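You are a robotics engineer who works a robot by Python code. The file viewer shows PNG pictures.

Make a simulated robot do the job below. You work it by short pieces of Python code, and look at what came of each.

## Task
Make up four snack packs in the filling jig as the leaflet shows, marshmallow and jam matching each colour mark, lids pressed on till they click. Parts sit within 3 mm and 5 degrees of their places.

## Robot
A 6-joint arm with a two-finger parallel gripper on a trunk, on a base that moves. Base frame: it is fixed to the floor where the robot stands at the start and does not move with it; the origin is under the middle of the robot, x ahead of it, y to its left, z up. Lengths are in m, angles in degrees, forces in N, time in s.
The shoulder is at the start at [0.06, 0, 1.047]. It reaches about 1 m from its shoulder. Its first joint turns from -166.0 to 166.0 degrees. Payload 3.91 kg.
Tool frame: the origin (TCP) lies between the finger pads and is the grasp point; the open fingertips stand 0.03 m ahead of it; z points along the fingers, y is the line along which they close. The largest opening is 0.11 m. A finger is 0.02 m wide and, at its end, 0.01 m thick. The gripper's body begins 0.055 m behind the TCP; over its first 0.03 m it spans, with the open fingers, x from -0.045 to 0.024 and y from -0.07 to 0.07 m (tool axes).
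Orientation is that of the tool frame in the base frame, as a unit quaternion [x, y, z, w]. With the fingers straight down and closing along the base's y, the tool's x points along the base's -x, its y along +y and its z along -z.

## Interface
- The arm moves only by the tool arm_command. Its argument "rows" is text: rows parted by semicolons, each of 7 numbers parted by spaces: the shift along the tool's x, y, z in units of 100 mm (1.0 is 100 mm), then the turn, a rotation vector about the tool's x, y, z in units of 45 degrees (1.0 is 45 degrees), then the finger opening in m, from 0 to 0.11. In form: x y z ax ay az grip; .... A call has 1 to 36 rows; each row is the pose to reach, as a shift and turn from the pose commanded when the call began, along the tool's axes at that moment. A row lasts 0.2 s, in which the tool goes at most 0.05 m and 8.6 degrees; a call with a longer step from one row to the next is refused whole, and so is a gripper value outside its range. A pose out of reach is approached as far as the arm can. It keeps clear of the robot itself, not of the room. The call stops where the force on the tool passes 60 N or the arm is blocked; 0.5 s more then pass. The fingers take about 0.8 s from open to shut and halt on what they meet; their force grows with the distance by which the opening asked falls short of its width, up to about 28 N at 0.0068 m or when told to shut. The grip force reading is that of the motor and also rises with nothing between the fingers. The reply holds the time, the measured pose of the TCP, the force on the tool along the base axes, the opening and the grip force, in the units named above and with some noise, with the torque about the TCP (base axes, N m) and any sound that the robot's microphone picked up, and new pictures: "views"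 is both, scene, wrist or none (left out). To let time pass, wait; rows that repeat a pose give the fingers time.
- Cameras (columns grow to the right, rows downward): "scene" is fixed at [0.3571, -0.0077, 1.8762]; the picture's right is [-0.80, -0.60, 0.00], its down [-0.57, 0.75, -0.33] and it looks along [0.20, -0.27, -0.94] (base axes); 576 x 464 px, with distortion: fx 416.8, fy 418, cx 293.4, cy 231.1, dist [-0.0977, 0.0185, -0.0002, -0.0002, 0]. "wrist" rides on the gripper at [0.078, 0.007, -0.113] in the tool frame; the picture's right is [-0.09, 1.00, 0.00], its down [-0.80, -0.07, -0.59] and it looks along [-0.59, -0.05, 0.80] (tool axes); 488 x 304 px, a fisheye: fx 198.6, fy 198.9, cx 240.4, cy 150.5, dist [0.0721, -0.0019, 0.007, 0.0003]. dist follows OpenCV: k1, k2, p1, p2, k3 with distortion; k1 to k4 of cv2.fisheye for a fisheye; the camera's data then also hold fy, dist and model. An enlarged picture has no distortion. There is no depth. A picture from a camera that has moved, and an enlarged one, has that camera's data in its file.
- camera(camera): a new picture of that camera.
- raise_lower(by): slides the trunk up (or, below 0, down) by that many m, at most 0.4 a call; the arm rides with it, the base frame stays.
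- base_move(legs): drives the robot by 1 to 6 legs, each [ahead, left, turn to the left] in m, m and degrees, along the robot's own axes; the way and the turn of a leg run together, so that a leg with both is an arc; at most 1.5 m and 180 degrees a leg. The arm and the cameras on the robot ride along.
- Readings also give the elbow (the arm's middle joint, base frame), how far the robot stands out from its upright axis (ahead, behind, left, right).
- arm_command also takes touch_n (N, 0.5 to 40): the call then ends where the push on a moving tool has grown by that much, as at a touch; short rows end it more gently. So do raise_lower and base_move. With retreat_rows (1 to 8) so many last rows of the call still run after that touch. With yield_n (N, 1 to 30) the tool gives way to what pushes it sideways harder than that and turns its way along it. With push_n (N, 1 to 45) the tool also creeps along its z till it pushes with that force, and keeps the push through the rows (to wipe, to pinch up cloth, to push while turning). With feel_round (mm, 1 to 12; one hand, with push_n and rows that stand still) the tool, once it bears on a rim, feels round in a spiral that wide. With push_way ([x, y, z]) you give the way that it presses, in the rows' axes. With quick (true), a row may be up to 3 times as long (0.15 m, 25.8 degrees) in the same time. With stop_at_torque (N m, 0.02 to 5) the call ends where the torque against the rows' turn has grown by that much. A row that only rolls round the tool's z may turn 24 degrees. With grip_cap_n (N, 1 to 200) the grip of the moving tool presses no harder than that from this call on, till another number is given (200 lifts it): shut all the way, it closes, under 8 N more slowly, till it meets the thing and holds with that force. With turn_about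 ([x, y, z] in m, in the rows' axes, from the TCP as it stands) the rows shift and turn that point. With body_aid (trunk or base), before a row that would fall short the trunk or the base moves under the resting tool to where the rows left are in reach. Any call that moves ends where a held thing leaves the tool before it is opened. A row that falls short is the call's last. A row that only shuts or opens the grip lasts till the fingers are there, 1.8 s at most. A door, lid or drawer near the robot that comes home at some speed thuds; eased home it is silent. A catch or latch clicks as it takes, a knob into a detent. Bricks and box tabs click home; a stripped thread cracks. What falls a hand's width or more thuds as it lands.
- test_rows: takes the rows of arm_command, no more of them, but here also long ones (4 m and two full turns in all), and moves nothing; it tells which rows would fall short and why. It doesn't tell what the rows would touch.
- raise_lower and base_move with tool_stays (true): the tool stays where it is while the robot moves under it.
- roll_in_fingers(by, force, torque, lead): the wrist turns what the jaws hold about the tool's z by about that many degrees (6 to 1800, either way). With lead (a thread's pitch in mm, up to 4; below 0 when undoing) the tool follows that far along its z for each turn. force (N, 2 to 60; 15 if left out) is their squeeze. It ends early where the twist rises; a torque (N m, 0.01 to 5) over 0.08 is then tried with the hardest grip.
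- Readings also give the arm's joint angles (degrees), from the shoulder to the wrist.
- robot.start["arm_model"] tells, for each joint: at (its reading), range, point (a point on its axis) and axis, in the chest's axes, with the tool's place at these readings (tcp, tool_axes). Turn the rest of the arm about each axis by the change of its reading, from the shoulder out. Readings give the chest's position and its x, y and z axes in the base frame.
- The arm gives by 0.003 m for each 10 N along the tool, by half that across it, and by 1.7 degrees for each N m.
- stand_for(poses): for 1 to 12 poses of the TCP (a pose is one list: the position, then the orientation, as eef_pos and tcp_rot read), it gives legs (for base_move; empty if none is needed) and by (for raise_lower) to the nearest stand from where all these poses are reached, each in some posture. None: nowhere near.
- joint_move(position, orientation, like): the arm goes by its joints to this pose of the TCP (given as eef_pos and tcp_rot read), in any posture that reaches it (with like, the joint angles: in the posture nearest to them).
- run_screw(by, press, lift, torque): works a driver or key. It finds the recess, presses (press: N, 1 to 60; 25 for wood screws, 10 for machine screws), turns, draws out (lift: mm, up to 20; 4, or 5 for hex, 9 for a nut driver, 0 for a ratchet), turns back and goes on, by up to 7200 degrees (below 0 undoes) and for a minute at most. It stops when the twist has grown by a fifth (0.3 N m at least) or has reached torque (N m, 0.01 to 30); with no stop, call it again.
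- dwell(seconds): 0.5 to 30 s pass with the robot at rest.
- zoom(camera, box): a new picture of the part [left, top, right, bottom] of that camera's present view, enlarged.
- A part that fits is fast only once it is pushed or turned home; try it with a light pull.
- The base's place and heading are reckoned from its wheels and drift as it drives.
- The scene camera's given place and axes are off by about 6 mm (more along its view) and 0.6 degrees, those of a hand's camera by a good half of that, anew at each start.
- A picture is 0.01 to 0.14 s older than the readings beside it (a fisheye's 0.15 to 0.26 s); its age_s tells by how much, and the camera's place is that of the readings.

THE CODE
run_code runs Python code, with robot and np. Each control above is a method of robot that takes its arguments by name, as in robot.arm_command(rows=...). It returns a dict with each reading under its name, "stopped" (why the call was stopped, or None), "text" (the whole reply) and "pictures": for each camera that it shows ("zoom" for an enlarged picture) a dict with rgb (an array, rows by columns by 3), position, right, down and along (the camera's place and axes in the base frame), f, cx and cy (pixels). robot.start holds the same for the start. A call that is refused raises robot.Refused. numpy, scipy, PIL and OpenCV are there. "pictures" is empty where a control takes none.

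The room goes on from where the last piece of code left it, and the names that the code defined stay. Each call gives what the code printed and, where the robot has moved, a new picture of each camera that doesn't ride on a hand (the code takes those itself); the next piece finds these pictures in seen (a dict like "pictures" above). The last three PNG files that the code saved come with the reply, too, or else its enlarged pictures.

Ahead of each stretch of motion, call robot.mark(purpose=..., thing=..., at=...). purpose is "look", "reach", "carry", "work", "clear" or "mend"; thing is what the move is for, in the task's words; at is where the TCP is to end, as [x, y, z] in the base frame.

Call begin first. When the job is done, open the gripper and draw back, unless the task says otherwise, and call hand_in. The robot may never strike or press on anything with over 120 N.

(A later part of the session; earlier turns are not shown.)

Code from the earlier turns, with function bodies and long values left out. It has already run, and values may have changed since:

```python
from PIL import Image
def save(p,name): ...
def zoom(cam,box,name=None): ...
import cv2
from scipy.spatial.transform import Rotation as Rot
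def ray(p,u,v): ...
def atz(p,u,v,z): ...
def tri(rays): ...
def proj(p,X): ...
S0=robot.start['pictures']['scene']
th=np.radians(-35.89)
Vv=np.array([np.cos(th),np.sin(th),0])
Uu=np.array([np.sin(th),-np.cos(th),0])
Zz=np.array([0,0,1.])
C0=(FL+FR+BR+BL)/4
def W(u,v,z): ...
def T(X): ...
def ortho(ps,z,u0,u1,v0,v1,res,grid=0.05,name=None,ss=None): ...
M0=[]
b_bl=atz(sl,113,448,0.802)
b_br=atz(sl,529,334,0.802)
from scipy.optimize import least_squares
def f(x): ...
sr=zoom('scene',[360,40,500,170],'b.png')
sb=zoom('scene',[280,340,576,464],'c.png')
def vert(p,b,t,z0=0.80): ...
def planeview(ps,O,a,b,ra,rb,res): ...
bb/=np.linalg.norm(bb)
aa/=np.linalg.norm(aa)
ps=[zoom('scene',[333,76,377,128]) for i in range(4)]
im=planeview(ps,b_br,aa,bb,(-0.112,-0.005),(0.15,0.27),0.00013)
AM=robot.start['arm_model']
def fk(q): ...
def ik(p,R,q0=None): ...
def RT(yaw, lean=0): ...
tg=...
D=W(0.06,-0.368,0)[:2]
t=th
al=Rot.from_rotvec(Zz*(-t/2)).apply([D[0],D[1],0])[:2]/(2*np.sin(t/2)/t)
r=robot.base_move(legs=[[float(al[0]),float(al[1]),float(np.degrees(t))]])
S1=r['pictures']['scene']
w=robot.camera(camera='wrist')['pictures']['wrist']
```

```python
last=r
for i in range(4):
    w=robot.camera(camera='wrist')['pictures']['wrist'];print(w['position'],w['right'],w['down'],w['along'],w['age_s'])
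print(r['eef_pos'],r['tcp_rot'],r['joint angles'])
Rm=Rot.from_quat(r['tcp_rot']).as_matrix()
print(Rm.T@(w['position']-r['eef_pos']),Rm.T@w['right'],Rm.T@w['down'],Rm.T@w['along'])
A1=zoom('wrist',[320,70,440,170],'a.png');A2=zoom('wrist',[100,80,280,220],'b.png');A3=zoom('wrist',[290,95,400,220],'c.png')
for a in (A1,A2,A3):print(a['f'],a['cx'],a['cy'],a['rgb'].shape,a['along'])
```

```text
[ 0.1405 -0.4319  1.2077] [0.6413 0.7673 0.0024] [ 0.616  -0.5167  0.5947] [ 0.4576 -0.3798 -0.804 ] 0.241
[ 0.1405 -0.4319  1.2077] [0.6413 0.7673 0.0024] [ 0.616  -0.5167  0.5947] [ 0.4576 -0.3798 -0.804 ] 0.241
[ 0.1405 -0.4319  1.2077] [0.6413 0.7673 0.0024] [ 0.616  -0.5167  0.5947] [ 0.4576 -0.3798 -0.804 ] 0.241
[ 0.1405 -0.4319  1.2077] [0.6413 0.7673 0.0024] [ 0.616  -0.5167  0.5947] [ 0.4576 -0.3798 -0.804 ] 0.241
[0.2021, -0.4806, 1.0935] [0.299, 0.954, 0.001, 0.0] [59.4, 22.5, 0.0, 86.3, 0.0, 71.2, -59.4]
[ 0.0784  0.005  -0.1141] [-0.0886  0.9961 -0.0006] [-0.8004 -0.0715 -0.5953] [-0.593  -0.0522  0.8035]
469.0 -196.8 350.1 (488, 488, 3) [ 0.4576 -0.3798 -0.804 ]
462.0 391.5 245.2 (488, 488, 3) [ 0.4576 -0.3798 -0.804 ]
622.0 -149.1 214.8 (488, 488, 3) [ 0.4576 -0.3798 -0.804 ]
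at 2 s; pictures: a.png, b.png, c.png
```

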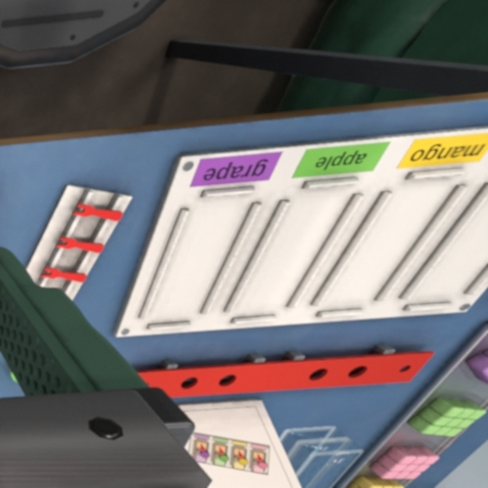

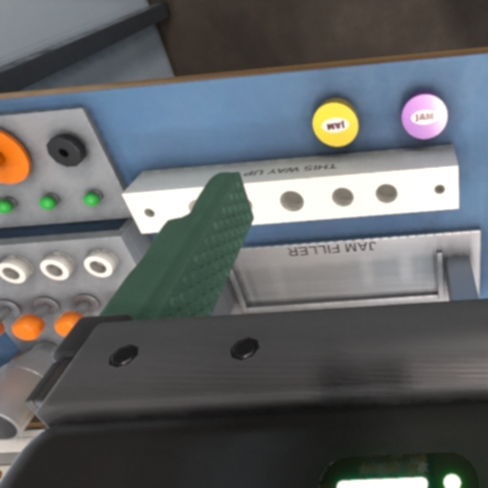

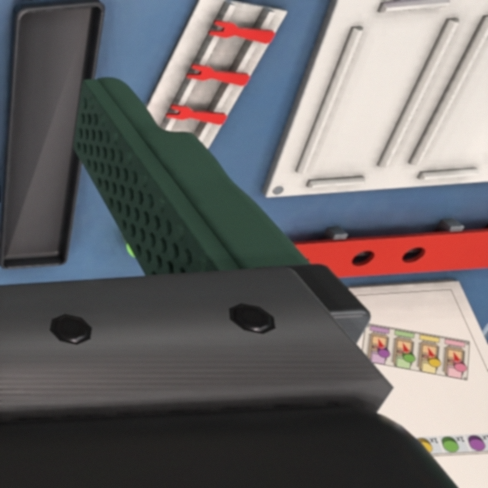

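```python
CM_p=np.array([0.078,0.007,-0.113])
M=np.array([[-0.0885,0.9961,0.0005],[-0.8003,-0.0713,-0.5955],[-0.5931,-0.052,0.8034]]).T
Uu_,_,Vt_=np.linalg.svd(M);CM_R=Uu_@Vt_
def repose(p,pos,R,cp=None,cR=None):
    cp=CM_p if cp is None else cp; cR=CM_R if cR is None else cR
    q=dict(p);q['position']=np.array(pos)+R@cp;M=R@cR;q['right'],q['down'],q['along']=M[:,0],M[:,1],M[:,2];return q
def intool(p): return repose(p,np.zeros(3),np.eye(3))
def hit(p,u,v,ax,val):
    o,d=ray(p,u,v);return o+d*(val-o[ax])/d[ax]
F1=zoom('wrist',[300,100,350,150],'a.png');F2=zoom('wrist',[140,112,190,162],'b.png')
t3=intool(A3);t2=intool(A2)
for q in [(85,79),(75,148),(150,275),(222,268)]: print('R inner',q,hit(t3,*q,1,0.055))
for q in [(85,79),(115,78),(130,88),(160,128),(195,135),(235,185),(310,262)]: print('R face',q,hit(t3,*q,0,0.01))
for q in [(240,172),(253,215),(210,315),(165,318)]: print('L inner',q,hit(t2,*q,1,-0.055))
for q in [(240,172),(215,175),(190,212),(168,220),(100,315)]: print('L face',q,hit(t2,*q,0,0.01))
tw=intool(w)
for q in [(112,213),(390,207),(90,275),(413,260),(120,181),(375,168)]: print('body',q,hit(tw,*q,0,0.024))
```

```text
R inner (85, 79) [0.0138 0.055  0.0196]
R inner (75, 148) [-0.0044  0.055   0.0196]
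R inner (150, 275) [-0.0036  0.055  -0.0277]
R inner (222, 268) [ 0.014   0.055  -0.0456]
R face (85, 79) [0.01   0.0579 0.0275]
R face (115, 78) [0.01   0.0647 0.0268]
R face (130, 88) [0.01   0.0662 0.0209]
R face (160, 128) [0.01   0.0656 0.0017]
R face (195, 135) [ 0.01    0.071  -0.0021]
R face (235, 185) [ 0.01    0.0702 -0.0202]
R face (310, 262) [ 0.01    0.071  -0.0413]
L inner (240, 172) [ 0.0043 -0.055   0.0383]
L inner (253, 215) [-0.014  -0.055   0.0377]
L inner (210, 315) [-0.0146 -0.055  -0.0157]
L inner (165, 318) [ 0.0021 -0.055  -0.0333]
L face (240, 172) [ 0.01   -0.0502  0.0266]
L face (215, 175) [ 0.01   -0.0586  0.0259]
L face (190, 212) [ 0.01   -0.0589  0.0028]
L face (168, 220) [ 0.01   -0.0642 -0.0008]
L face (100, 315) [ 0.01   -0.0645 -0.0393]
body (112, 213) [ 0.024  -0.0474 -0.0743]
body (390, 207) [ 0.024   0.0542 -0.0789]
body (90, 275) [ 0.024  -0.0447 -0.0991]
body (413, 260) [ 0.024   0.0521 -0.0987]
body (120, 181) [ 0.024  -0.0525 -0.0565]
body (375, 168) [ 0.024   0.0587 -0.0589]
at 2 s; pictures: a.png, b.png
```

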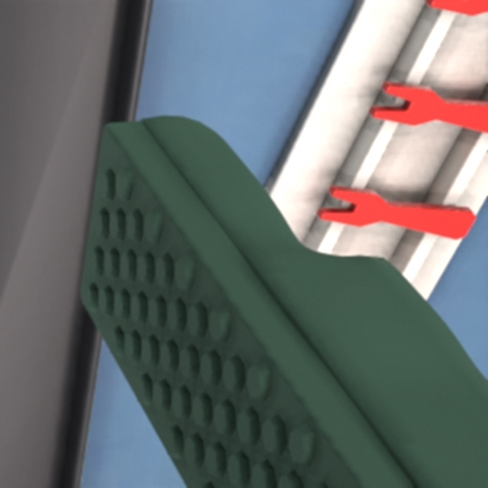

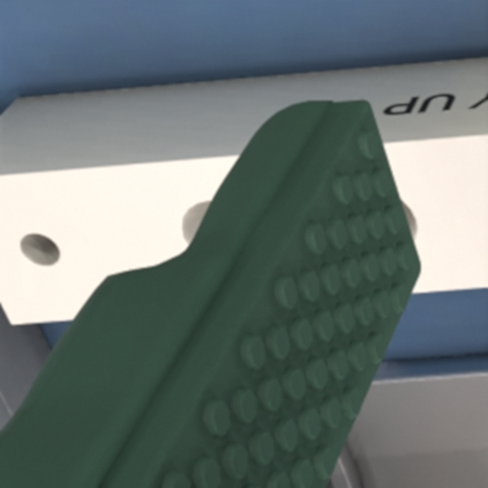

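```python
cmd_p=np.array([0.2021,-0.4806,1.0935]);cmd_R=Rot.from_quat(r['tcp_rot']).as_matrix()
CM_p=np.array([0.078,0.0035,-0.113])
def wshots(boxes):
    return [zoom('wrist',list(b)) for b in boxes]
V1=wshots([(190,70,280,160),(260,70,350,160),(330,70,400,140),(380,70,450,140),(330,120,400,190),(380,120,450,190),(420,70,486,140)])
V1pose=(cmd_p.copy(),cmd_R.copy())
V1r=[repose(p,*V1pose) for p in V1]
o1=ortho(V1r,0.804,-0.25,0.66,-0.13,0.20,0.0007)
o0=ortho(M0,0.804,-0.25,0.66,-0.13,0.20,0.0007)
Image.fromarray(np.vstack([o0,o1])).save('a.png')
sc=zoom('scene',[480,170,576,280],'b.png')
print('leaflet2',T(atz(sr,315,311,0.907)))
```

```text
leaflet2 [0.5729 0.2204 0.907 ]
at 2 s; pictures: a.png, b.png
```

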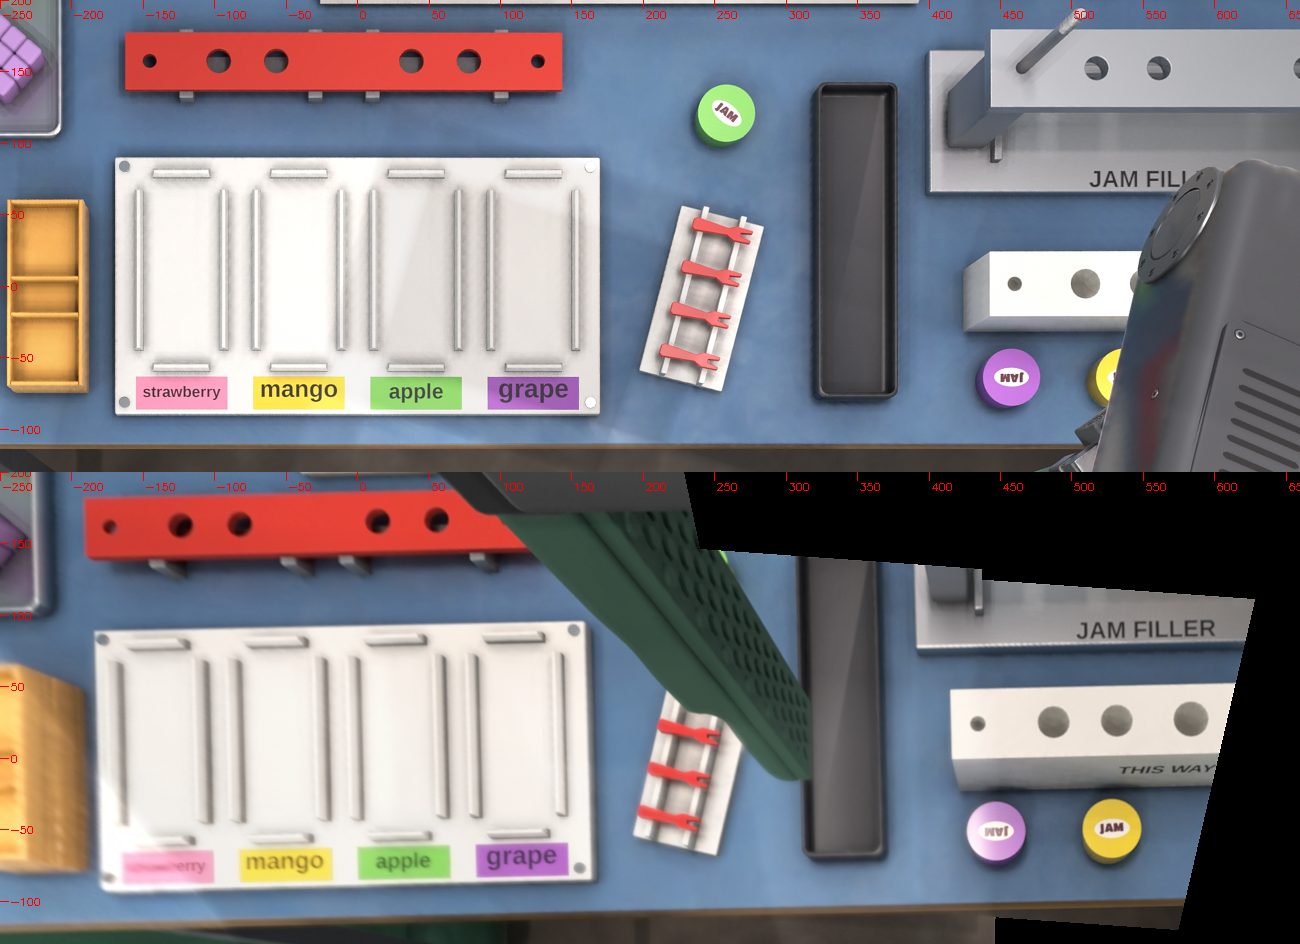

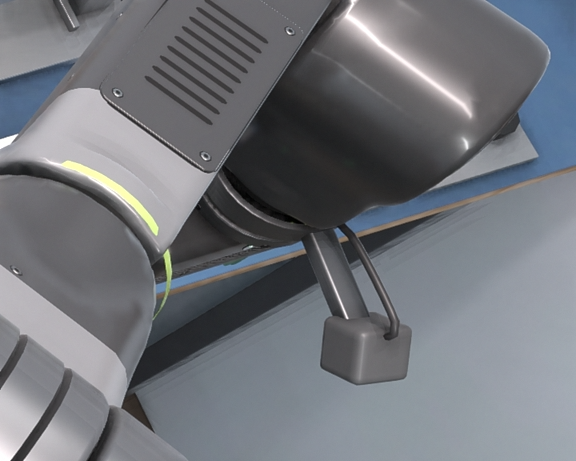

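```python
q0=AM['at'];p_,R_,pts=fk(q0);ch=np.array([0.0005,-0.0009,1.0466])
wr=pts[5]+ch;lat=np.array(AM['axis'][5]);fw=np.cross(Zz,lat)*-1
print(wr,lat,fw, proj(S0,wr))
im=cv2.resize(S0['rgb'][160:330,430:576],None,fx=6,fy=6,interpolation=cv2.INTER_CUBIC)
def P(X): 
    q=proj(S0,X)[0];return (int((q[0]-430+.5)*6),int((q[1]-160+.5)*6))
for a in np.arange(-0.1,0.101,0.02):
    cv2.circle(im,P(wr+lat*a),3,(255,0,0) if abs(a)>1e-3 else (0,255,0),-1)
for a in np.arange(-0.1,0.101,0.02):
    cv2.circle(im,P(wr+fw*a),3,(255,255,0),-1)
Image.fromarray(im).save('a.png')
sd=zoom('scene',[400,120,576,262],'b.png')
```

```text
[ 0.2301 -0.4137  1.3   ] [ 0.8604  0.5096 -0.0007] [ 0.5096 -0.8604 -0.    ] [[517.1754 204.6979]]
at 2 s; pictures: a.png, b.png
```

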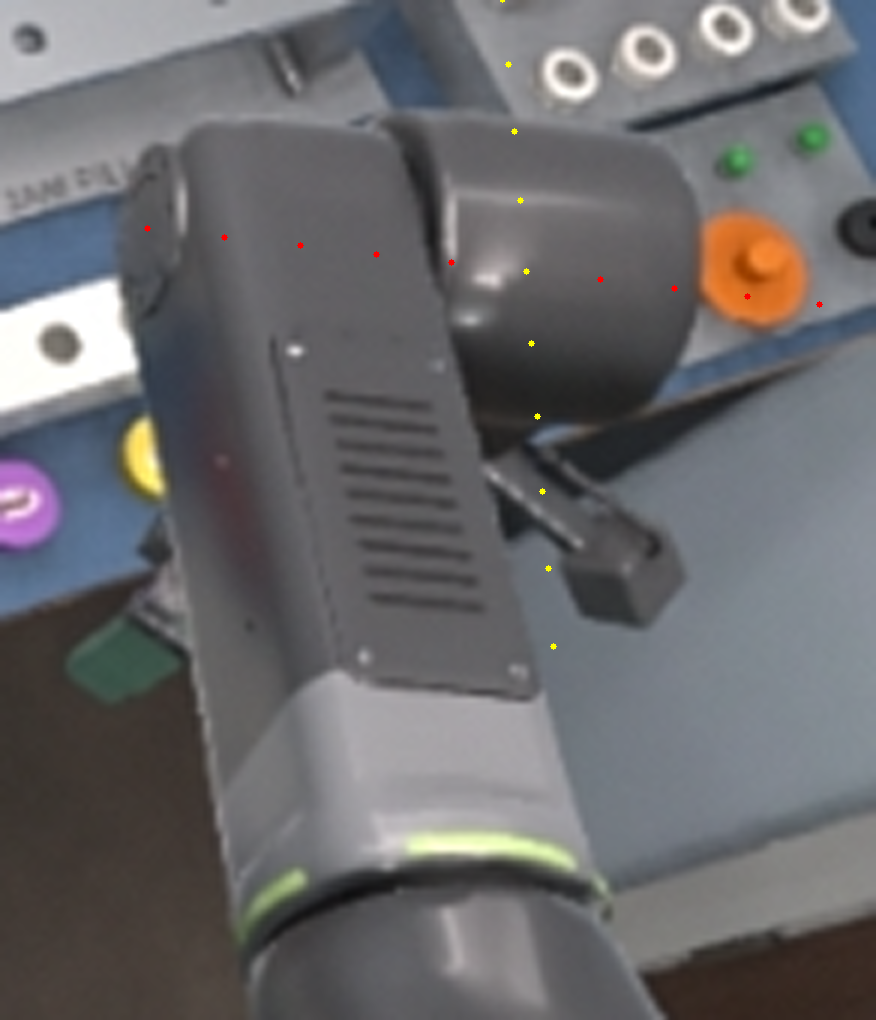

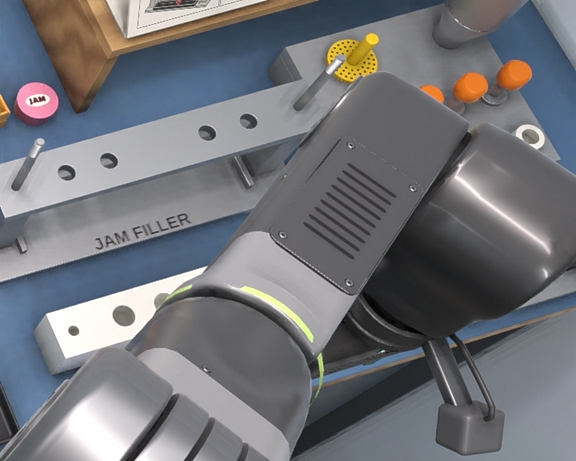

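```python
C0s,Us,Vs=C0.copy(),Uu.copy(),Vv.copy()   # table frame as the scene camera gives it
def setframe(du,dv,dyaw,dz=0.0):
    global C0,Uu,Vv,G_R,G_t
    G_R=Rot.from_rotvec(Zz*np.radians(dyaw)).as_matrix()
    C0=C0s+Us*du+Vs*dv;Uu=G_R@Us;Vv=G_R@Vs;G_t=C0-G_R@C0s+Zz*dz
def G(p):
    q=dict(p);q['position']=G_R@np.array(p['position'])+G_t
    for k in ('right','down','along'): q[k]=G_R@np.array(p[k])
    return q
setframe(-0.005,0.001,1.3)
cmd_R=Rot.from_quat([0.299,0.954,0,0]).as_matrix();cmd_g=0.11
LOG=[]
def mkpath(p0,R0,g0,wps,vmax=0.042,amax=0.016,blend=0.04,wmax=7.5):
    # wps: list of (pos, R, grip); corners rounded; returns list of (p,R,g) one for each row
    P=[np.array(p0)]+[np.array(w[0]) for w in wps];Rs=[R0]+[w[1] for w in wps];gs=[g0]+[w[2] for w in wps]
    Rr=Rot.from_matrix(R0)
    Y=[np.r_[P[i],(Rr.inv()*Rot.from_matrix(Rs[i])).as_rotvec()*vmax/np.radians(wmax),gs[i]] for i in range(len(P))]
    nrm=lambda d:max(np.linalg.norm(d[:3]),np.linalg.norm(d[3:6]))
    pts=[Y[0]]
    for i in range(1,len(Y)-1):
        a,b=Y[i-1]-Y[i],Y[i+1]-Y[i];la,lb=nrm(a),nrm(b)
        bl=wps[i-1][3] if len(wps[i-1])>3 else blend
        A=Y[i]+a*min(bl/max(la,1e-9),0.5 if i>1 else 0.9);B=Y[i]+b*min(bl/max(lb,1e-9),0.5 if i<len(Y)-2 else 0.9)
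        for t in np.linspace(0,1,12): pts.append((1-t)**2*A+2*t*(1-t)*Y[i]+t*t*B)
    pts.append(Y[-1]);pts=np.array(pts)
    s=np.r_[0,np.cumsum([nrm(d)+1e-9 for d in np.diff(pts,axis=0)])];L=s[-1]
    n=1
    while True:
        k=np.arange(n);st=np.minimum(np.minimum((k+.7)*amax,(n-k-.5)*amax),vmax)
        if st.sum()>=L: break
        n+=1
    ss=np.cumsum(st)*L/st.sum()
    out=[]
    for x in ss:
        y=np.array([np.interp(x,s,pts[:,j]) for j in range(7)])
        out.append((y[:3],(Rr*Rot.from_rotvec(y[3:6]*np.radians(wmax)/vmax)).as_matrix(),float(y[6])))
    return out
def torows(path):
    rows=[]
    for p,R,g in path:
        d=cmd_R.T@(p-cmd_p)/0.1;a=Rot.from_matrix(cmd_R.T@R).as_rotvec()/np.radians(45)
        rows.append(' '.join('%.5f'%x for x in np.r_[d,a])+' %.4f'%min(max(g,0),0.11))
    return '; '.join(rows)
def status(r):
    Rm=Rot.from_quat(r['tcp_rot']).as_matrix()
    e=np.degrees(Rot.from_matrix(Rm@cmd_R.T).as_rotvec())
    print('t',r['t'],'T',T(r['eef_pos']),'meas-cmd mm',((T(r['eef_pos'])-T(cmd_p))*1000).round(1),'rot',np.round([e@Uu,e@Vv,e[2]],2),'F',np.round([np.dot(r['contact_force'],Uu),np.dot(r['contact_force'],Vv),r['contact_force'][2]],1),'grip',r['grip_width'],r['grasp_force'],'stopped',r['stopped'])
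    known=('t:','eef_pos','tcp_rot','contact_force','wrist_torque','grip_width','grasp_force','joint angles','elbow','trunk travel','robot x','stands out','chest')
    for l in r['text'].split('\n'):
        if not l.startswith(known): print('   >',l)
def run(path,**kw):
    global cmd_p,cmd_R,cmd_g,last
    assert len(path)<=36,len(path)
    r=robot.arm_command(rows=torows(path),views='none',**kw);last=r
    cmd_g=path[-1][2]
    if r['stopped'] is None: cmd_p,cmd_R=path[-1][0].copy(),path[-1][1].copy()
    else: cmd_p,cmd_R=np.array(r['eef_pos']),path[-1][1].copy()
    LOG.append((cmd_p.copy(),cmd_R.copy(),r));status(r);return r
def go(wps,hold=0,vmax=0.042,amax=0.016,blend=0.04,**kw):
    path=mkpath(cmd_p,cmd_R,cmd_g,wps,vmax,amax,blend);path+= [path[-1]]*hold
    return run(path,**kw)
print(T(cmd_p))
wps=[(W(-0.10,-0.03,0.99),RT(0),0.075,0.12),(W(-0.213,-0.012,0.915),RT(0),0.068)]
path=mkpath(cmd_p,cmd_R,cmd_g,wps);print(len(path))
print(robot.test_rows(rows=torows(path))['text'])
robot.mark(purpose='reach',thing='tray (left stack, top)',at=list(W(-0.213,-0.012,0.85)))
r=go(wps)
w=robot.camera(camera='wrist')['pictures']['wrist'];save(w,'a.png')
```

```text
[ 0.4703 -0.141   1.0935]
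20
every row is in reach
t 7.4 T [-0.2146 -0.011   0.9166] meas-cmd mm [-1.6  1.   1.6] rot [-0.11 -0.03  0.29] F [-0.2  0.5 -0.5] grip 0.0676 0.2 stopped None
   > joints allow a turn about the tool's z of: [120.0, -220.0]
at 7 s; pictures: scene, a.png
```

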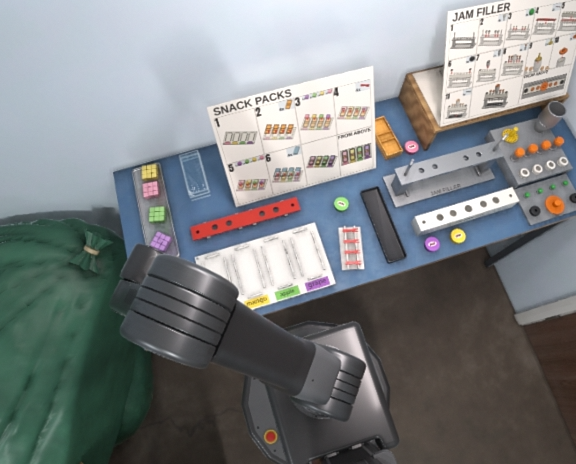

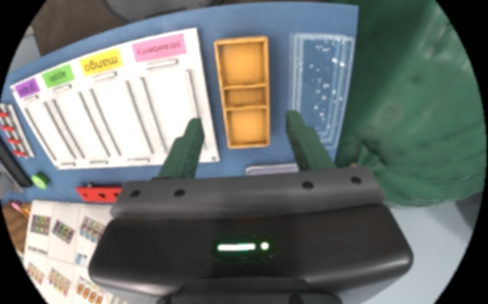

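```python
W0=dict(w)
def tiles(u0,u1,v0,v1,z,size=80):
    # enlarged wrist pictures covering a table region (robot at rest)
    cam=repose(W0,cmd_p,cmd_R)
    X=np.array([W(a,b,z) for a in np.linspace(u0,u1,15) for b in np.linspace(v0,v1,15)])
    q=proj(cam,X);q=q[(q[:,0]>0)&(q[:,0]<488)&(q[:,1]>0)&(q[:,1]<200)]
    x0,y0=q.min(0)-3;x1,y1=q.max(0)+3;step=size*0.8
    nx=int(max(1,np.ceil((x1-x0-size)/step)+1));ny=int(max(1,np.ceil((y1-y0-size)/step)+1))
    out=[]
    for cx in (np.linspace(x0+size/2,x1-size/2,nx) if nx>1 else [(x0+x1)/2]):
        for cy in (np.linspace(y0+size/2,y1-size/2,ny) if ny>1 else [(y0+y1)/2]):
            if not ((abs(q[:,0]-cx)<size/2)&(abs(q[:,1]-cy)<size/2)).any(): continue
            l=int(np.clip(cx-size/2,0,488-size));t=int(np.clip(cy-size/2,0,304-size))
            out.append(zoom('wrist',[l,t,l+size,t+size]))
    return out
class View:
    def __init__(s,ps,name):
        s.ps=ps;s.p=cmd_p.copy();s.R=cmd_R.copy();s.name=name;s.r=last;s.g=last['grip_width']
    def cams(s,p=None,R=None): return [repose(x,s.p if p is None else p,s.R if R is None else R) for x in s.ps]
VW={}
def look(name,u0,u1,v0,v1,z,size=80):
    VW[name]=View(tiles(u0,u1,v0,v1,z,size),name);return VW[name]
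v2=look('L1',-0.35,0.18,-0.11,0.2,0.81)
print(len(v2.ps))
o=ortho(v2.cams(),0.804,-0.35,0.18,-0.11,0.11,0.0004,name='a.png',grid=0.02)
o=ortho(v2.cams(),0.826,-0.35,-0.17,-0.09,0.08,0.0002,name='b.png',grid=0.01)
print(T(w['position']),T(v2.cams()[0]['position']))
```

```text
18
[-0.2209 -0.0888  1.0286] [-0.2165 -0.09    1.028 ]
at 7 s; pictures: a.png, b.png
```

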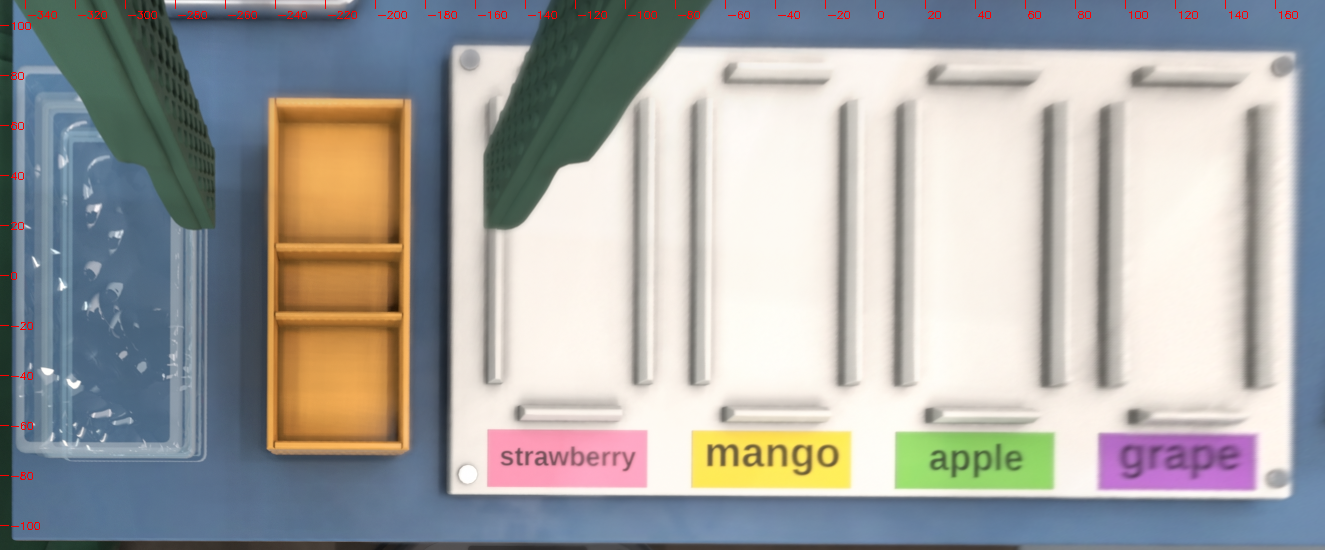

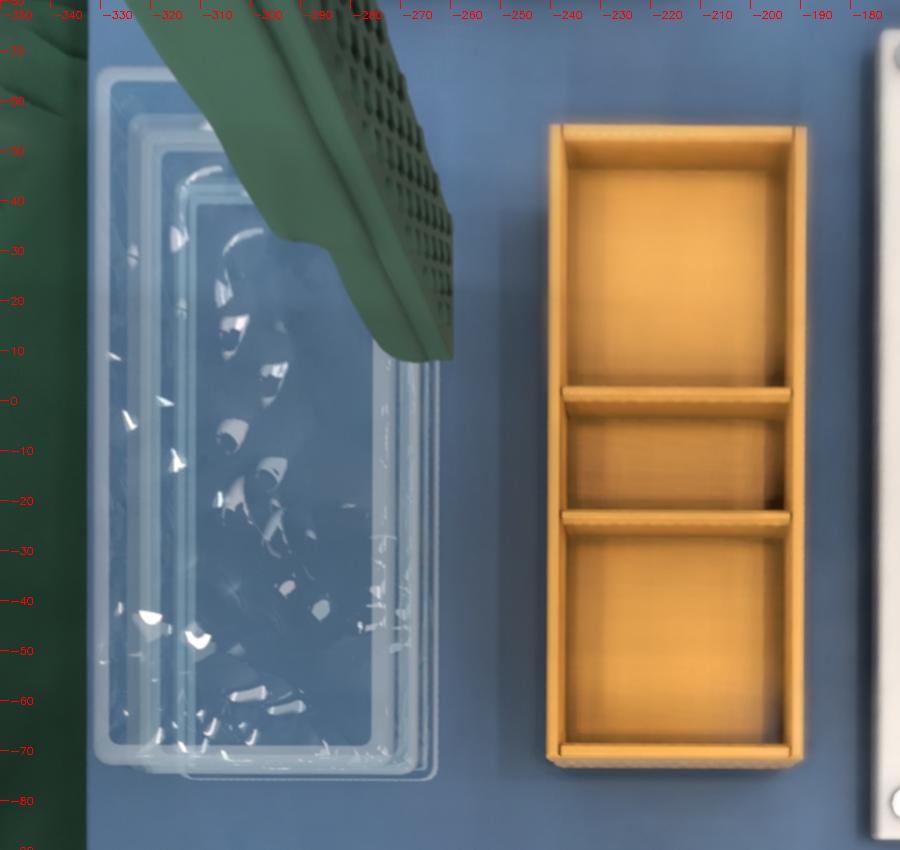

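```python
F3=zoom('wrist',[270,100,320,150],'a.png');F4=zoom('wrist',[170,108,220,158],'b.png')
```

```text
at 7 s; pictures: a.png, b.png
```

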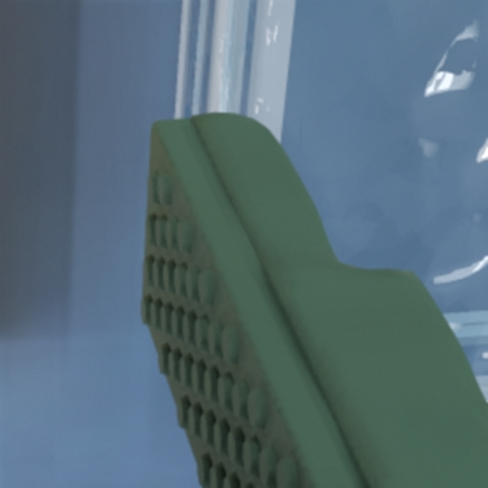

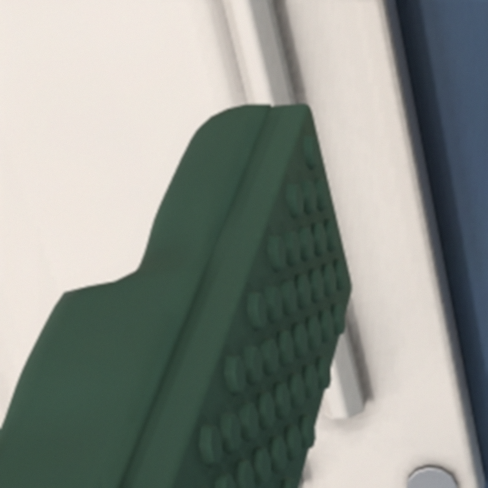

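```python
FO=[(F1,+1,0.11,[(106,125),(80,293),(385,258)]),(F2,-1,0.11,[(368,101),(421,268),(108,277)]),(F3,+1,0.068,[(152,122),(141,315),(414,272)]),(F4,-1,0.068,[(309,104),(351,287),(64,293)])]
CM_R0=CM_R.copy();CM_p0=np.array([0.078,0.007,-0.113])
def fres(x):
    cp=CM_p0+np.array([0,x[0],0]);cR=Rot.from_rotvec(x[1:4]).as_matrix()@CM_R0;res=[]
    for p,s,g,px in FO:
        c=repose(p,np.zeros(3),np.eye(3),cp,cR)
        for k,q in enumerate(px):
            X=x[4+3*k:7+3*k];res+=list((proj(c,[X[0],s*(g/2+X[1]),X[2]])[0]-q)/(2 if k!=1 else 5))
    return np.r_[res,x[1:4]/np.radians(0.35)]
s=least_squares(fres,np.r_[0,0,0,0,0.01,0,0.03,-0.01,0,0.03,0.01,0.014,0])
print(s.x[0],np.degrees(s.x[1:4]),s.x[4:].reshape(3,3),s.fun.round(1))
cov=np.linalg.inv(s.jac.T@s.jac);print(np.sqrt(np.diag(cov)))
```

```text
-0.0029077118621188575 [0.0779 0.     0.0474] [[ 0.0079  0.0006  0.0312]
 [-0.0111  0.0005  0.0309]
 [ 0.0079  0.0146  0.0026]] [-0.2 -0.1  0.2  0.8 -0.1  0.1 -0.2 -0.2  0.   0.1 -0.1 -0.1  0.1  0.1  0.1 -1.1  0.1 -0.1  0.1  0.2  0.3  0.3  0.1  0.1  0.2  0.   0.1]
[0.0007 0.0036 0.0061 0.0023 0.0011 0.0004 0.0013 0.0022 0.001  0.0032 0.0009 0.0004 0.0009]
at 7 s; pictures: none, as the robot has not moved
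```

```python
CM_p=np.array([0.0795,0.0041,-0.114]);CM_R=Rot.from_rotvec(s.x[1:4]).as_matrix()@CM_R0
def rot2(a): a=np.radians(a);return np.array([[np.cos(a),-np.sin(a)],[np.sin(a),np.cos(a)]])
def boxpts(w,l,r=0.0):
    if r==0: return np.array([[-w/2,-l/2],[w/2,-l/2],[w/2,l/2],[-w/2,l/2]])
    out=[]
    for k,(sx,sy) in enumerate([(1,1),(-1,1),(-1,-1),(1,-1)]):
        for a in np.radians(np.linspace(0,90,5)+90*k): out.append([sx*(w/2-r)+r*np.cos(a),sy*(l/2-r)+r*np.sin(a)])
    return np.array(out)
def cylpts(d): a=np.linspace(0,2*np.pi,48,endpoint=False);return np.c_[np.cos(a),np.sin(a)]*d/2
from scipy.spatial import ConvexHull
def score(im,kind):
    f=cv2.GaussianBlur(im,(0,0),1.2).astype(np.float32);R,Gc,B=f[...,0],f[...,1],f[...,2];S=R+Gc+B+30
    if kind=='orange': return (R-B)/S-0.10
    if kind=='yellow': return ((R+Gc)/2-B)/S-0.09
    if kind=='pink': return (R-Gc)/S-0.055
    if kind=='green': return np.minimum((Gc-(R+B)/2)/S-0.06,(Gc-125)/255)
    if kind=='purple': return np.minimum((R-Gc)/S-0.02,(B-Gc)/S-0.05)
    if kind=='red': return (R-Gc)/S-0.2
def fitsil(cams,kind,shape,uv,yaw,ztop,h,half=(0.04,0.04),res=0.00015,name=None,free_scale=True,fityaw=True,sc=None):
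    u0,u1,v0,v1=uv[0]-half[0],uv[0]+half[0],uv[1]-half[1],uv[1]+half[1]
    im=ortho(cams,ztop,u0,u1,v0,v1,res,grid=None);cam=T(cams[0]['position'])
    m=((score(im,kind) if sc is None else sc(im))>0).astype(np.uint8);m=cv2.morphologyEx(m,cv2.MORPH_CLOSE,np.ones((5,5),np.uint8))
    cs=cv2.findContours(m,cv2.RETR_EXTERNAL,cv2.CHAIN_APPROX_NONE)[0]
    c0=np.array([(uv[0]-u0)/res,(v1-uv[1])/res])
    c=max(cs,key=lambda c:cv2.pointPolygonTest(c,(float(c0[0]),float(c0[1])),True))[:,0].astype(float)
    P=np.c_[u0+c[:,0]*res,v1-c[:,1]*res]
    def poly(x):
        t=(shape*x[3])@rot2(x[2]).T+x[:2];k=(cam[2]-ztop)/(cam[2]-ztop+h)
        A=np.vstack([t,cam[:2]+(t-cam[:2])*k]);H=ConvexHull(A);return A[H.vertices],H.equations,t
    def f(x):
        _,E,_=poly(x);d=(P@E[:,:2].T+E[:,2]).max(1)+res/2
        return np.r_[d*1000,(x[3]-1)*(3 if free_scale else 3000),(x[2]-yaw)*(0.001 if fityaw else 10)]
    x=np.r_[uv[0],uv[1],yaw,1.]
    for fs in (2,0.6,0.25): x=least_squares(f,x,loss='cauchy',f_scale=fs,x_scale=[.001,.001,1,.01]).x
    d=f(x)[:-2];print('fit',kind,'u %.4f v %.4f yaw %.2f scale %.4f'%tuple(x),'inliers %.2f'%(abs(d)<0.4).mean())
    A,_,t=poly(x);px=lambda A:np.round(np.c_[(A[:,0]-u0)/res,(v1-A[:,1])/res]*16).astype(np.int32)
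    cv2.polylines(im,[px(A)],True,(255,0,0),1,cv2.LINE_AA,4);cv2.polylines(im,[px(t)],True,(0,0,255),1,cv2.LINE_AA,4)
    if name: Image.fromarray(im).save(name)
    return x,im
TRAY=boxpts(0.051,0.127)
x,_=fitsil(v2.cams(),'orange',TRAY,(-0.2147,-0.009),0,0.826,0.026,half=(0.04,0.08),name='a.png',res=0.0002)
o=ortho(v2.cams(),0.804,-0.175,0.0,-0.095,0.1,0.00018,name='b.png',grid=0.01)
```

```text
fit orange u -0.2151 v -0.0102 yaw -0.37 scale 1.0173 inliers 0.85
at 7 s; pictures: a.png, b.png
```

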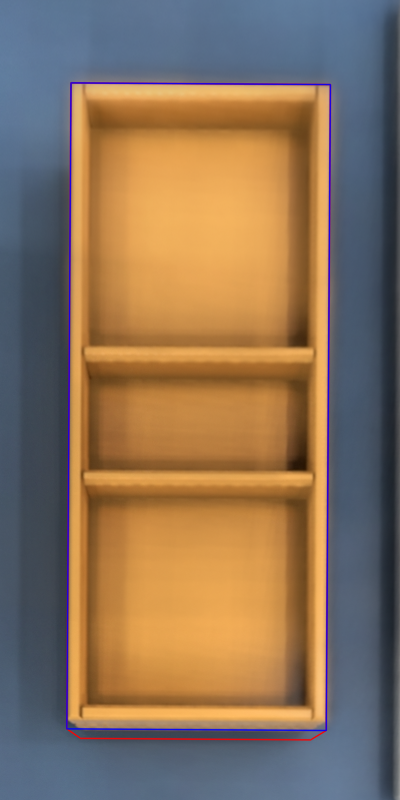

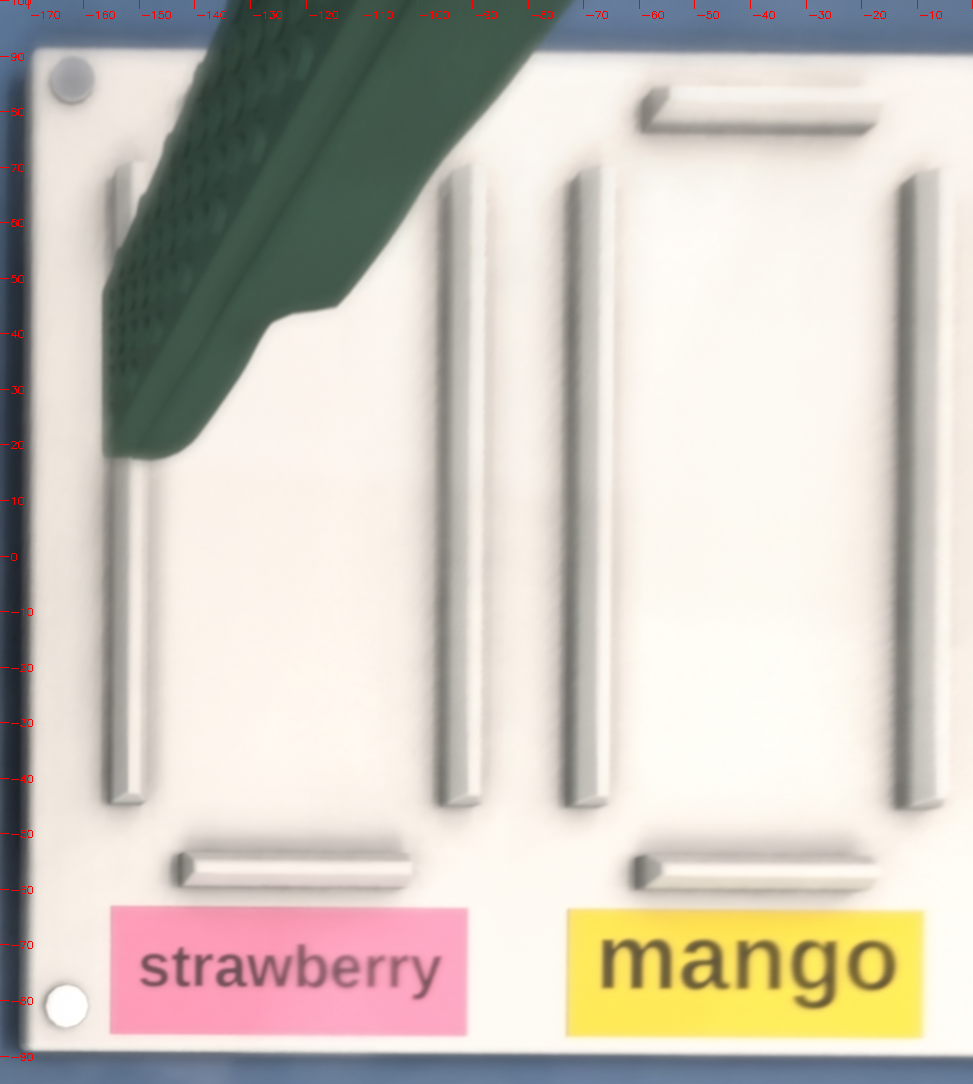

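```python
from scipy.optimize import minimize
from scipy.ndimage import map_coordinates
def segs_poly(P,trim=0.001):
    P=np.array(P);return [(P[i],P[(i+1)%len(P)]) for i in range(len(P))]
def sample(segs,ds=0.001):
    pts=[];ns=[]
    for a,b in segs:
        a=np.array(a);b=np.array(b);L=np.linalg.norm(b-a);n=max(1,int(L/ds));d=(b-a)/L
        for t in (np.arange(n)+.5)/n: pts.append(a+(b-a)*t);ns.append([d[1],-d[0]])
    return np.array(pts),np.array(ns)
def fitedge(cams,segs,uv,yaw,z,half,rng=0.003,yrng=1.5,res=0.00018,name=None,free_scale=True,ds=0.001,quiet=False,draw=None):
    u0,u1,v0,v1=uv[0]-half[0],uv[0]+half[0],uv[1]-half[1],uv[1]+half[1]
    im=ortho(cams,z,u0,u1,v0,v1,res,grid=None);f=im.astype(np.float32)
    bad=((f[...,1]>f[...,0]*1.15)&(f[...,1]>f[...,2]*1.02)&(f[...,1]<135)&(f[...,0]<100))|(f.sum(2)<6)
    bad=cv2.dilate(bad.astype(np.uint8),np.ones((11,11),np.uint8))>0
    def grads(sig):
        g=cv2.GaussianBlur(f,(0,0),sig/res);gx=cv2.Sobel(g,cv2.CV_32F,1,0);gy=-cv2.Sobel(g,cv2.CV_32F,0,1);gx[bad]=0;gy[bad]=0;return gx,gy
    P,N=sample(segs,ds)
    def sc(x,gx,gy):
        Rr=rot2(x[2]);Q=(P*x[3])@Rr.T+x[:2];n=N@Rr.T
        mx=((Q[:,0]-u0)/res).astype(np.float32)[None];my=((v1-Q[:,1])/res).astype(np.float32)[None]
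        a=cv2.remap(gx,mx,my,cv2.INTER_LINEAR)[0];b=cv2.remap(gy,mx,my,cv2.INTER_LINEAR)[0]
        return np.sqrt(np.linalg.norm(a*n[:,:1]+b*n[:,1:],axis=1)+4).mean()
    g=grads(0.0005);st=0.0005
    best=max(((sc(np.array([uv[0]+a,uv[1]+b,yaw+c,1]),*g),uv[0]+a,uv[1]+b,yaw+c) for a in np.arange(-rng,rng+1e-6,st) for b in np.arange(-rng,rng+1e-6,st) for c in np.linspace(-yrng,yrng,int(2*yrng/0.5)+1)))
    x=np.array([best[1],best[2],best[3],1.]);S=np.array([.0004,.0004,.3 if yrng>0 else 0,.004 if free_scale else 0])
    for gg in (g,grads(0.00025)):
        o=minimize(lambda y:-sc(x+y*S,*gg),np.zeros(4),method='Nelder-Mead',options=dict(initial_simplex=np.vstack([np.zeros(4),np.eye(4)]),xatol=.01,fatol=1e-4));x=x+o.x*S
    if not quiet: print('edge fit u %.4f v %.4f yaw %.2f scale %.4f'%tuple(x),'score %.1f'%-o.fun)
    for a,b in (segs if draw is None else draw):
        A=(np.array([a,b])*x[3])@rot2(x[2]).T+x[:2];A=np.round(np.c_[(A[:,0]-u0)/res,(v1-A[:,1])/res]*16).astype(int)
        cv2.line(im,tuple(map(int,A[0])),tuple(map(int,A[1])),(255,0,0),1,cv2.LINE_AA,4)
    if name: Image.fromarray(im).save(name)
    return x,im
PU=np.array([-0.123,-0.041,0.041,0.123]);PV=0.0115
JIGS=sum([segs_poly(boxpts(0.064,0.023)+[pu,-0.0748]) for pu in PU],[])+segs_poly(boxpts(0.338,0.180))[2:3]
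for cx in (-0.163,0.163):
    for cy in (-0.0822,0.0842): pass
TRS=segs_poly(boxpts(0.0512,0.127))+segs_poly(boxpts(0.0462,0.122))+[((-0.022,y),(0.022,y)) for y in (0.0109,0.0085,-0.0136,-0.016)]
x,_=fitedge(v2.cams(),TRS,(-0.215,-0.009),0,0.826,(0.04,0.08),name='a.png')
xj,_=fitedge(v2.cams(),JIGS,(0,0.0),0,0.804,(0.18,0.1),name='b.png',res=0.00025)
xs,_=fitedge([G(p) for p in M0],JIGS,(0,0.0),0,0.804,(0.18,0.1),name='c.png',res=0.00025)
```

```text
edge fit u -0.2151 v -0.0095 yaw -0.39 scale 1.0054 score 11.7
edge fit u 0.0005 v -0.0003 yaw -0.36 scale 1.0035 score 12.8
edge fit u 0.0000 v 0.0000 yaw -0.02 scale 1.0000 score 18.0
at 7 s; pictures: a.png, b.png, c.png
```

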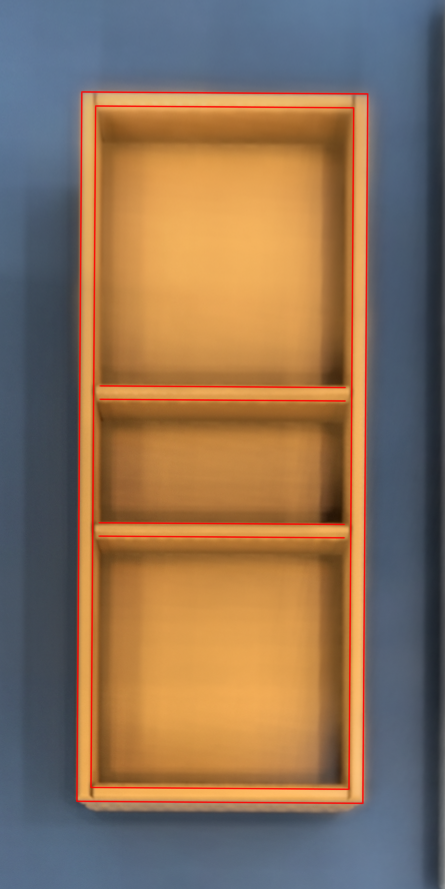

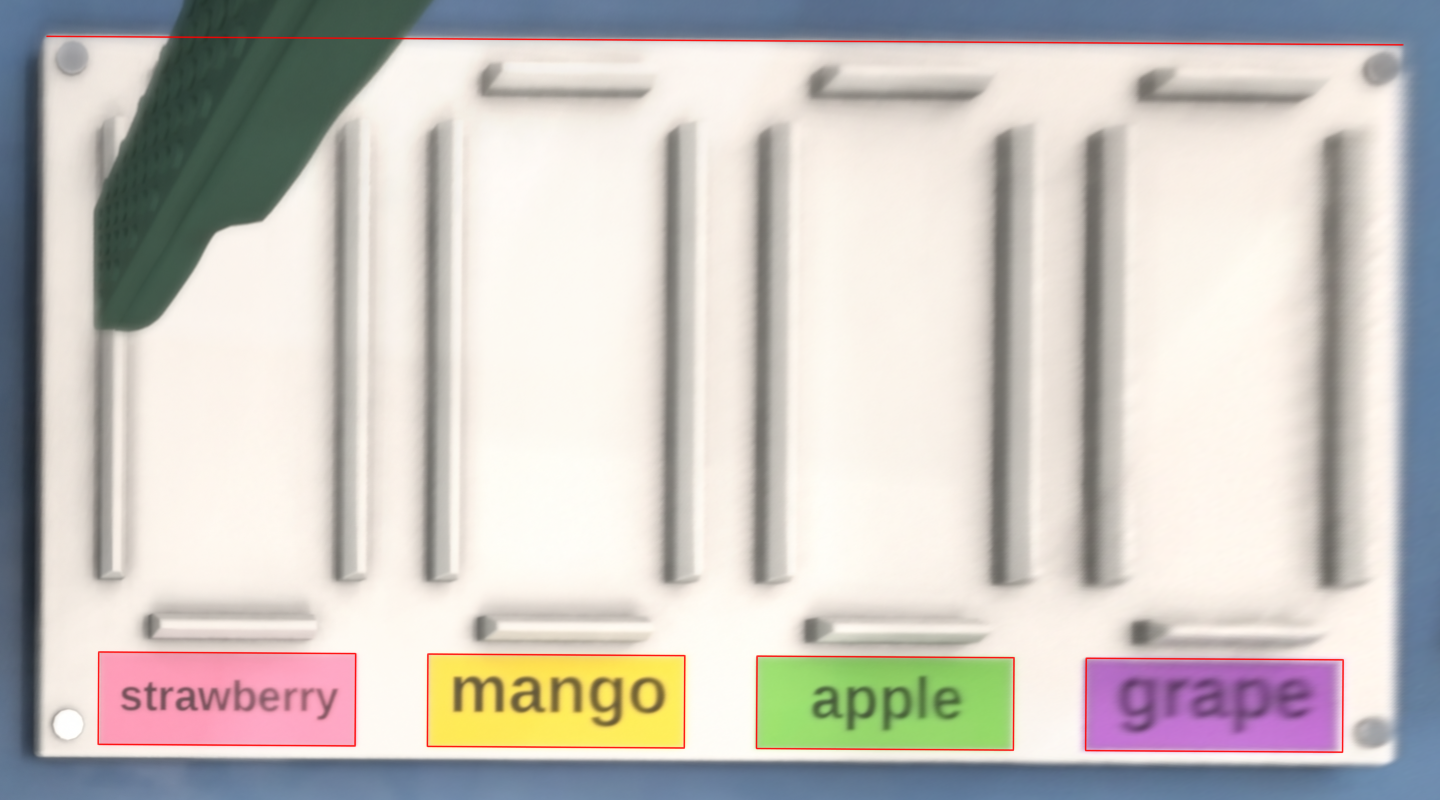

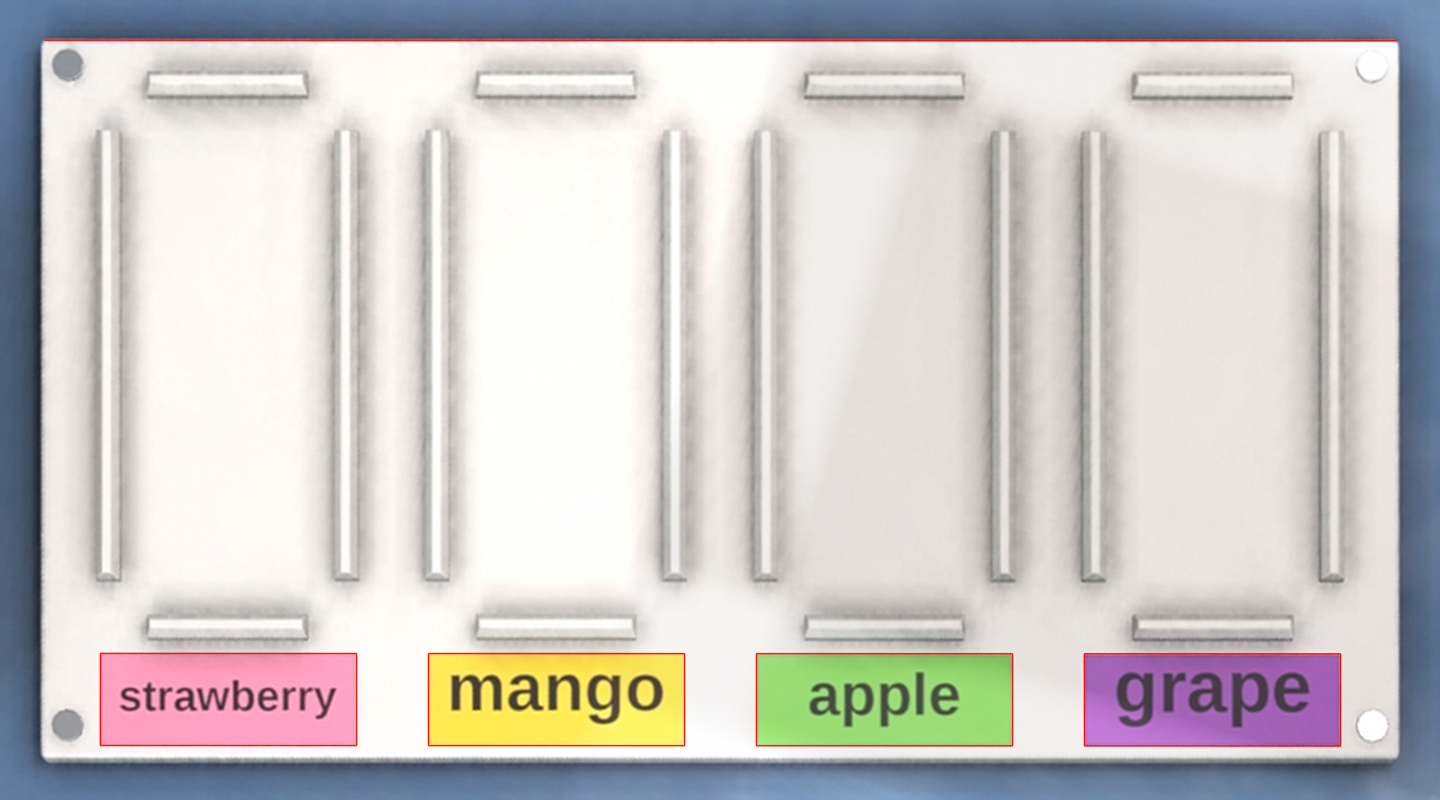

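```python
PV=0.011
def close(g=0.0,cap=15,n=1):
    return [(cmd_p,cmd_R,g)]*n
pk=W(-0.2151,-0.0097,0.8505)
robot.mark(purpose='reach',thing='tray (left stack, top)',at=list(pk))
path=mkpath(cmd_p,cmd_R,cmd_g,[(W(-0.2151,-0.0097,0.885),RT(-0.39),0.066),(pk,RT(-0.39),0.064)],amax=0.010)
path+=[(pk,RT(-0.39),0.0)]
r=run(path,grip_cap_n=15)
v3=look('g1',-0.26,-0.08,-0.1,0.07,0.82)
x,_=fitedge(v3.cams(),TRS,(-0.215,-0.009),0,0.827,(0.05,0.08),name='a.png')
w=robot.camera(camera='wrist')['pictures']['wrist'];save(w,'b.png')
```

```text
t 10.0 T [-0.2172 -0.0088  0.8514] meas-cmd mm [-2.1  0.9  0.9] rot [-0.14  0.08  0.07] F [0.6 0.3 0.4] grip 0.0515 13.2 stopped None
   > joints allow a turn about the tool's z of: [120.0, -220.0]
edge fit u -0.2150 v -0.0105 yaw -0.34 scale 0.9914 score 9.8
at 10 s; pictures: scene, a.png, b.png
```

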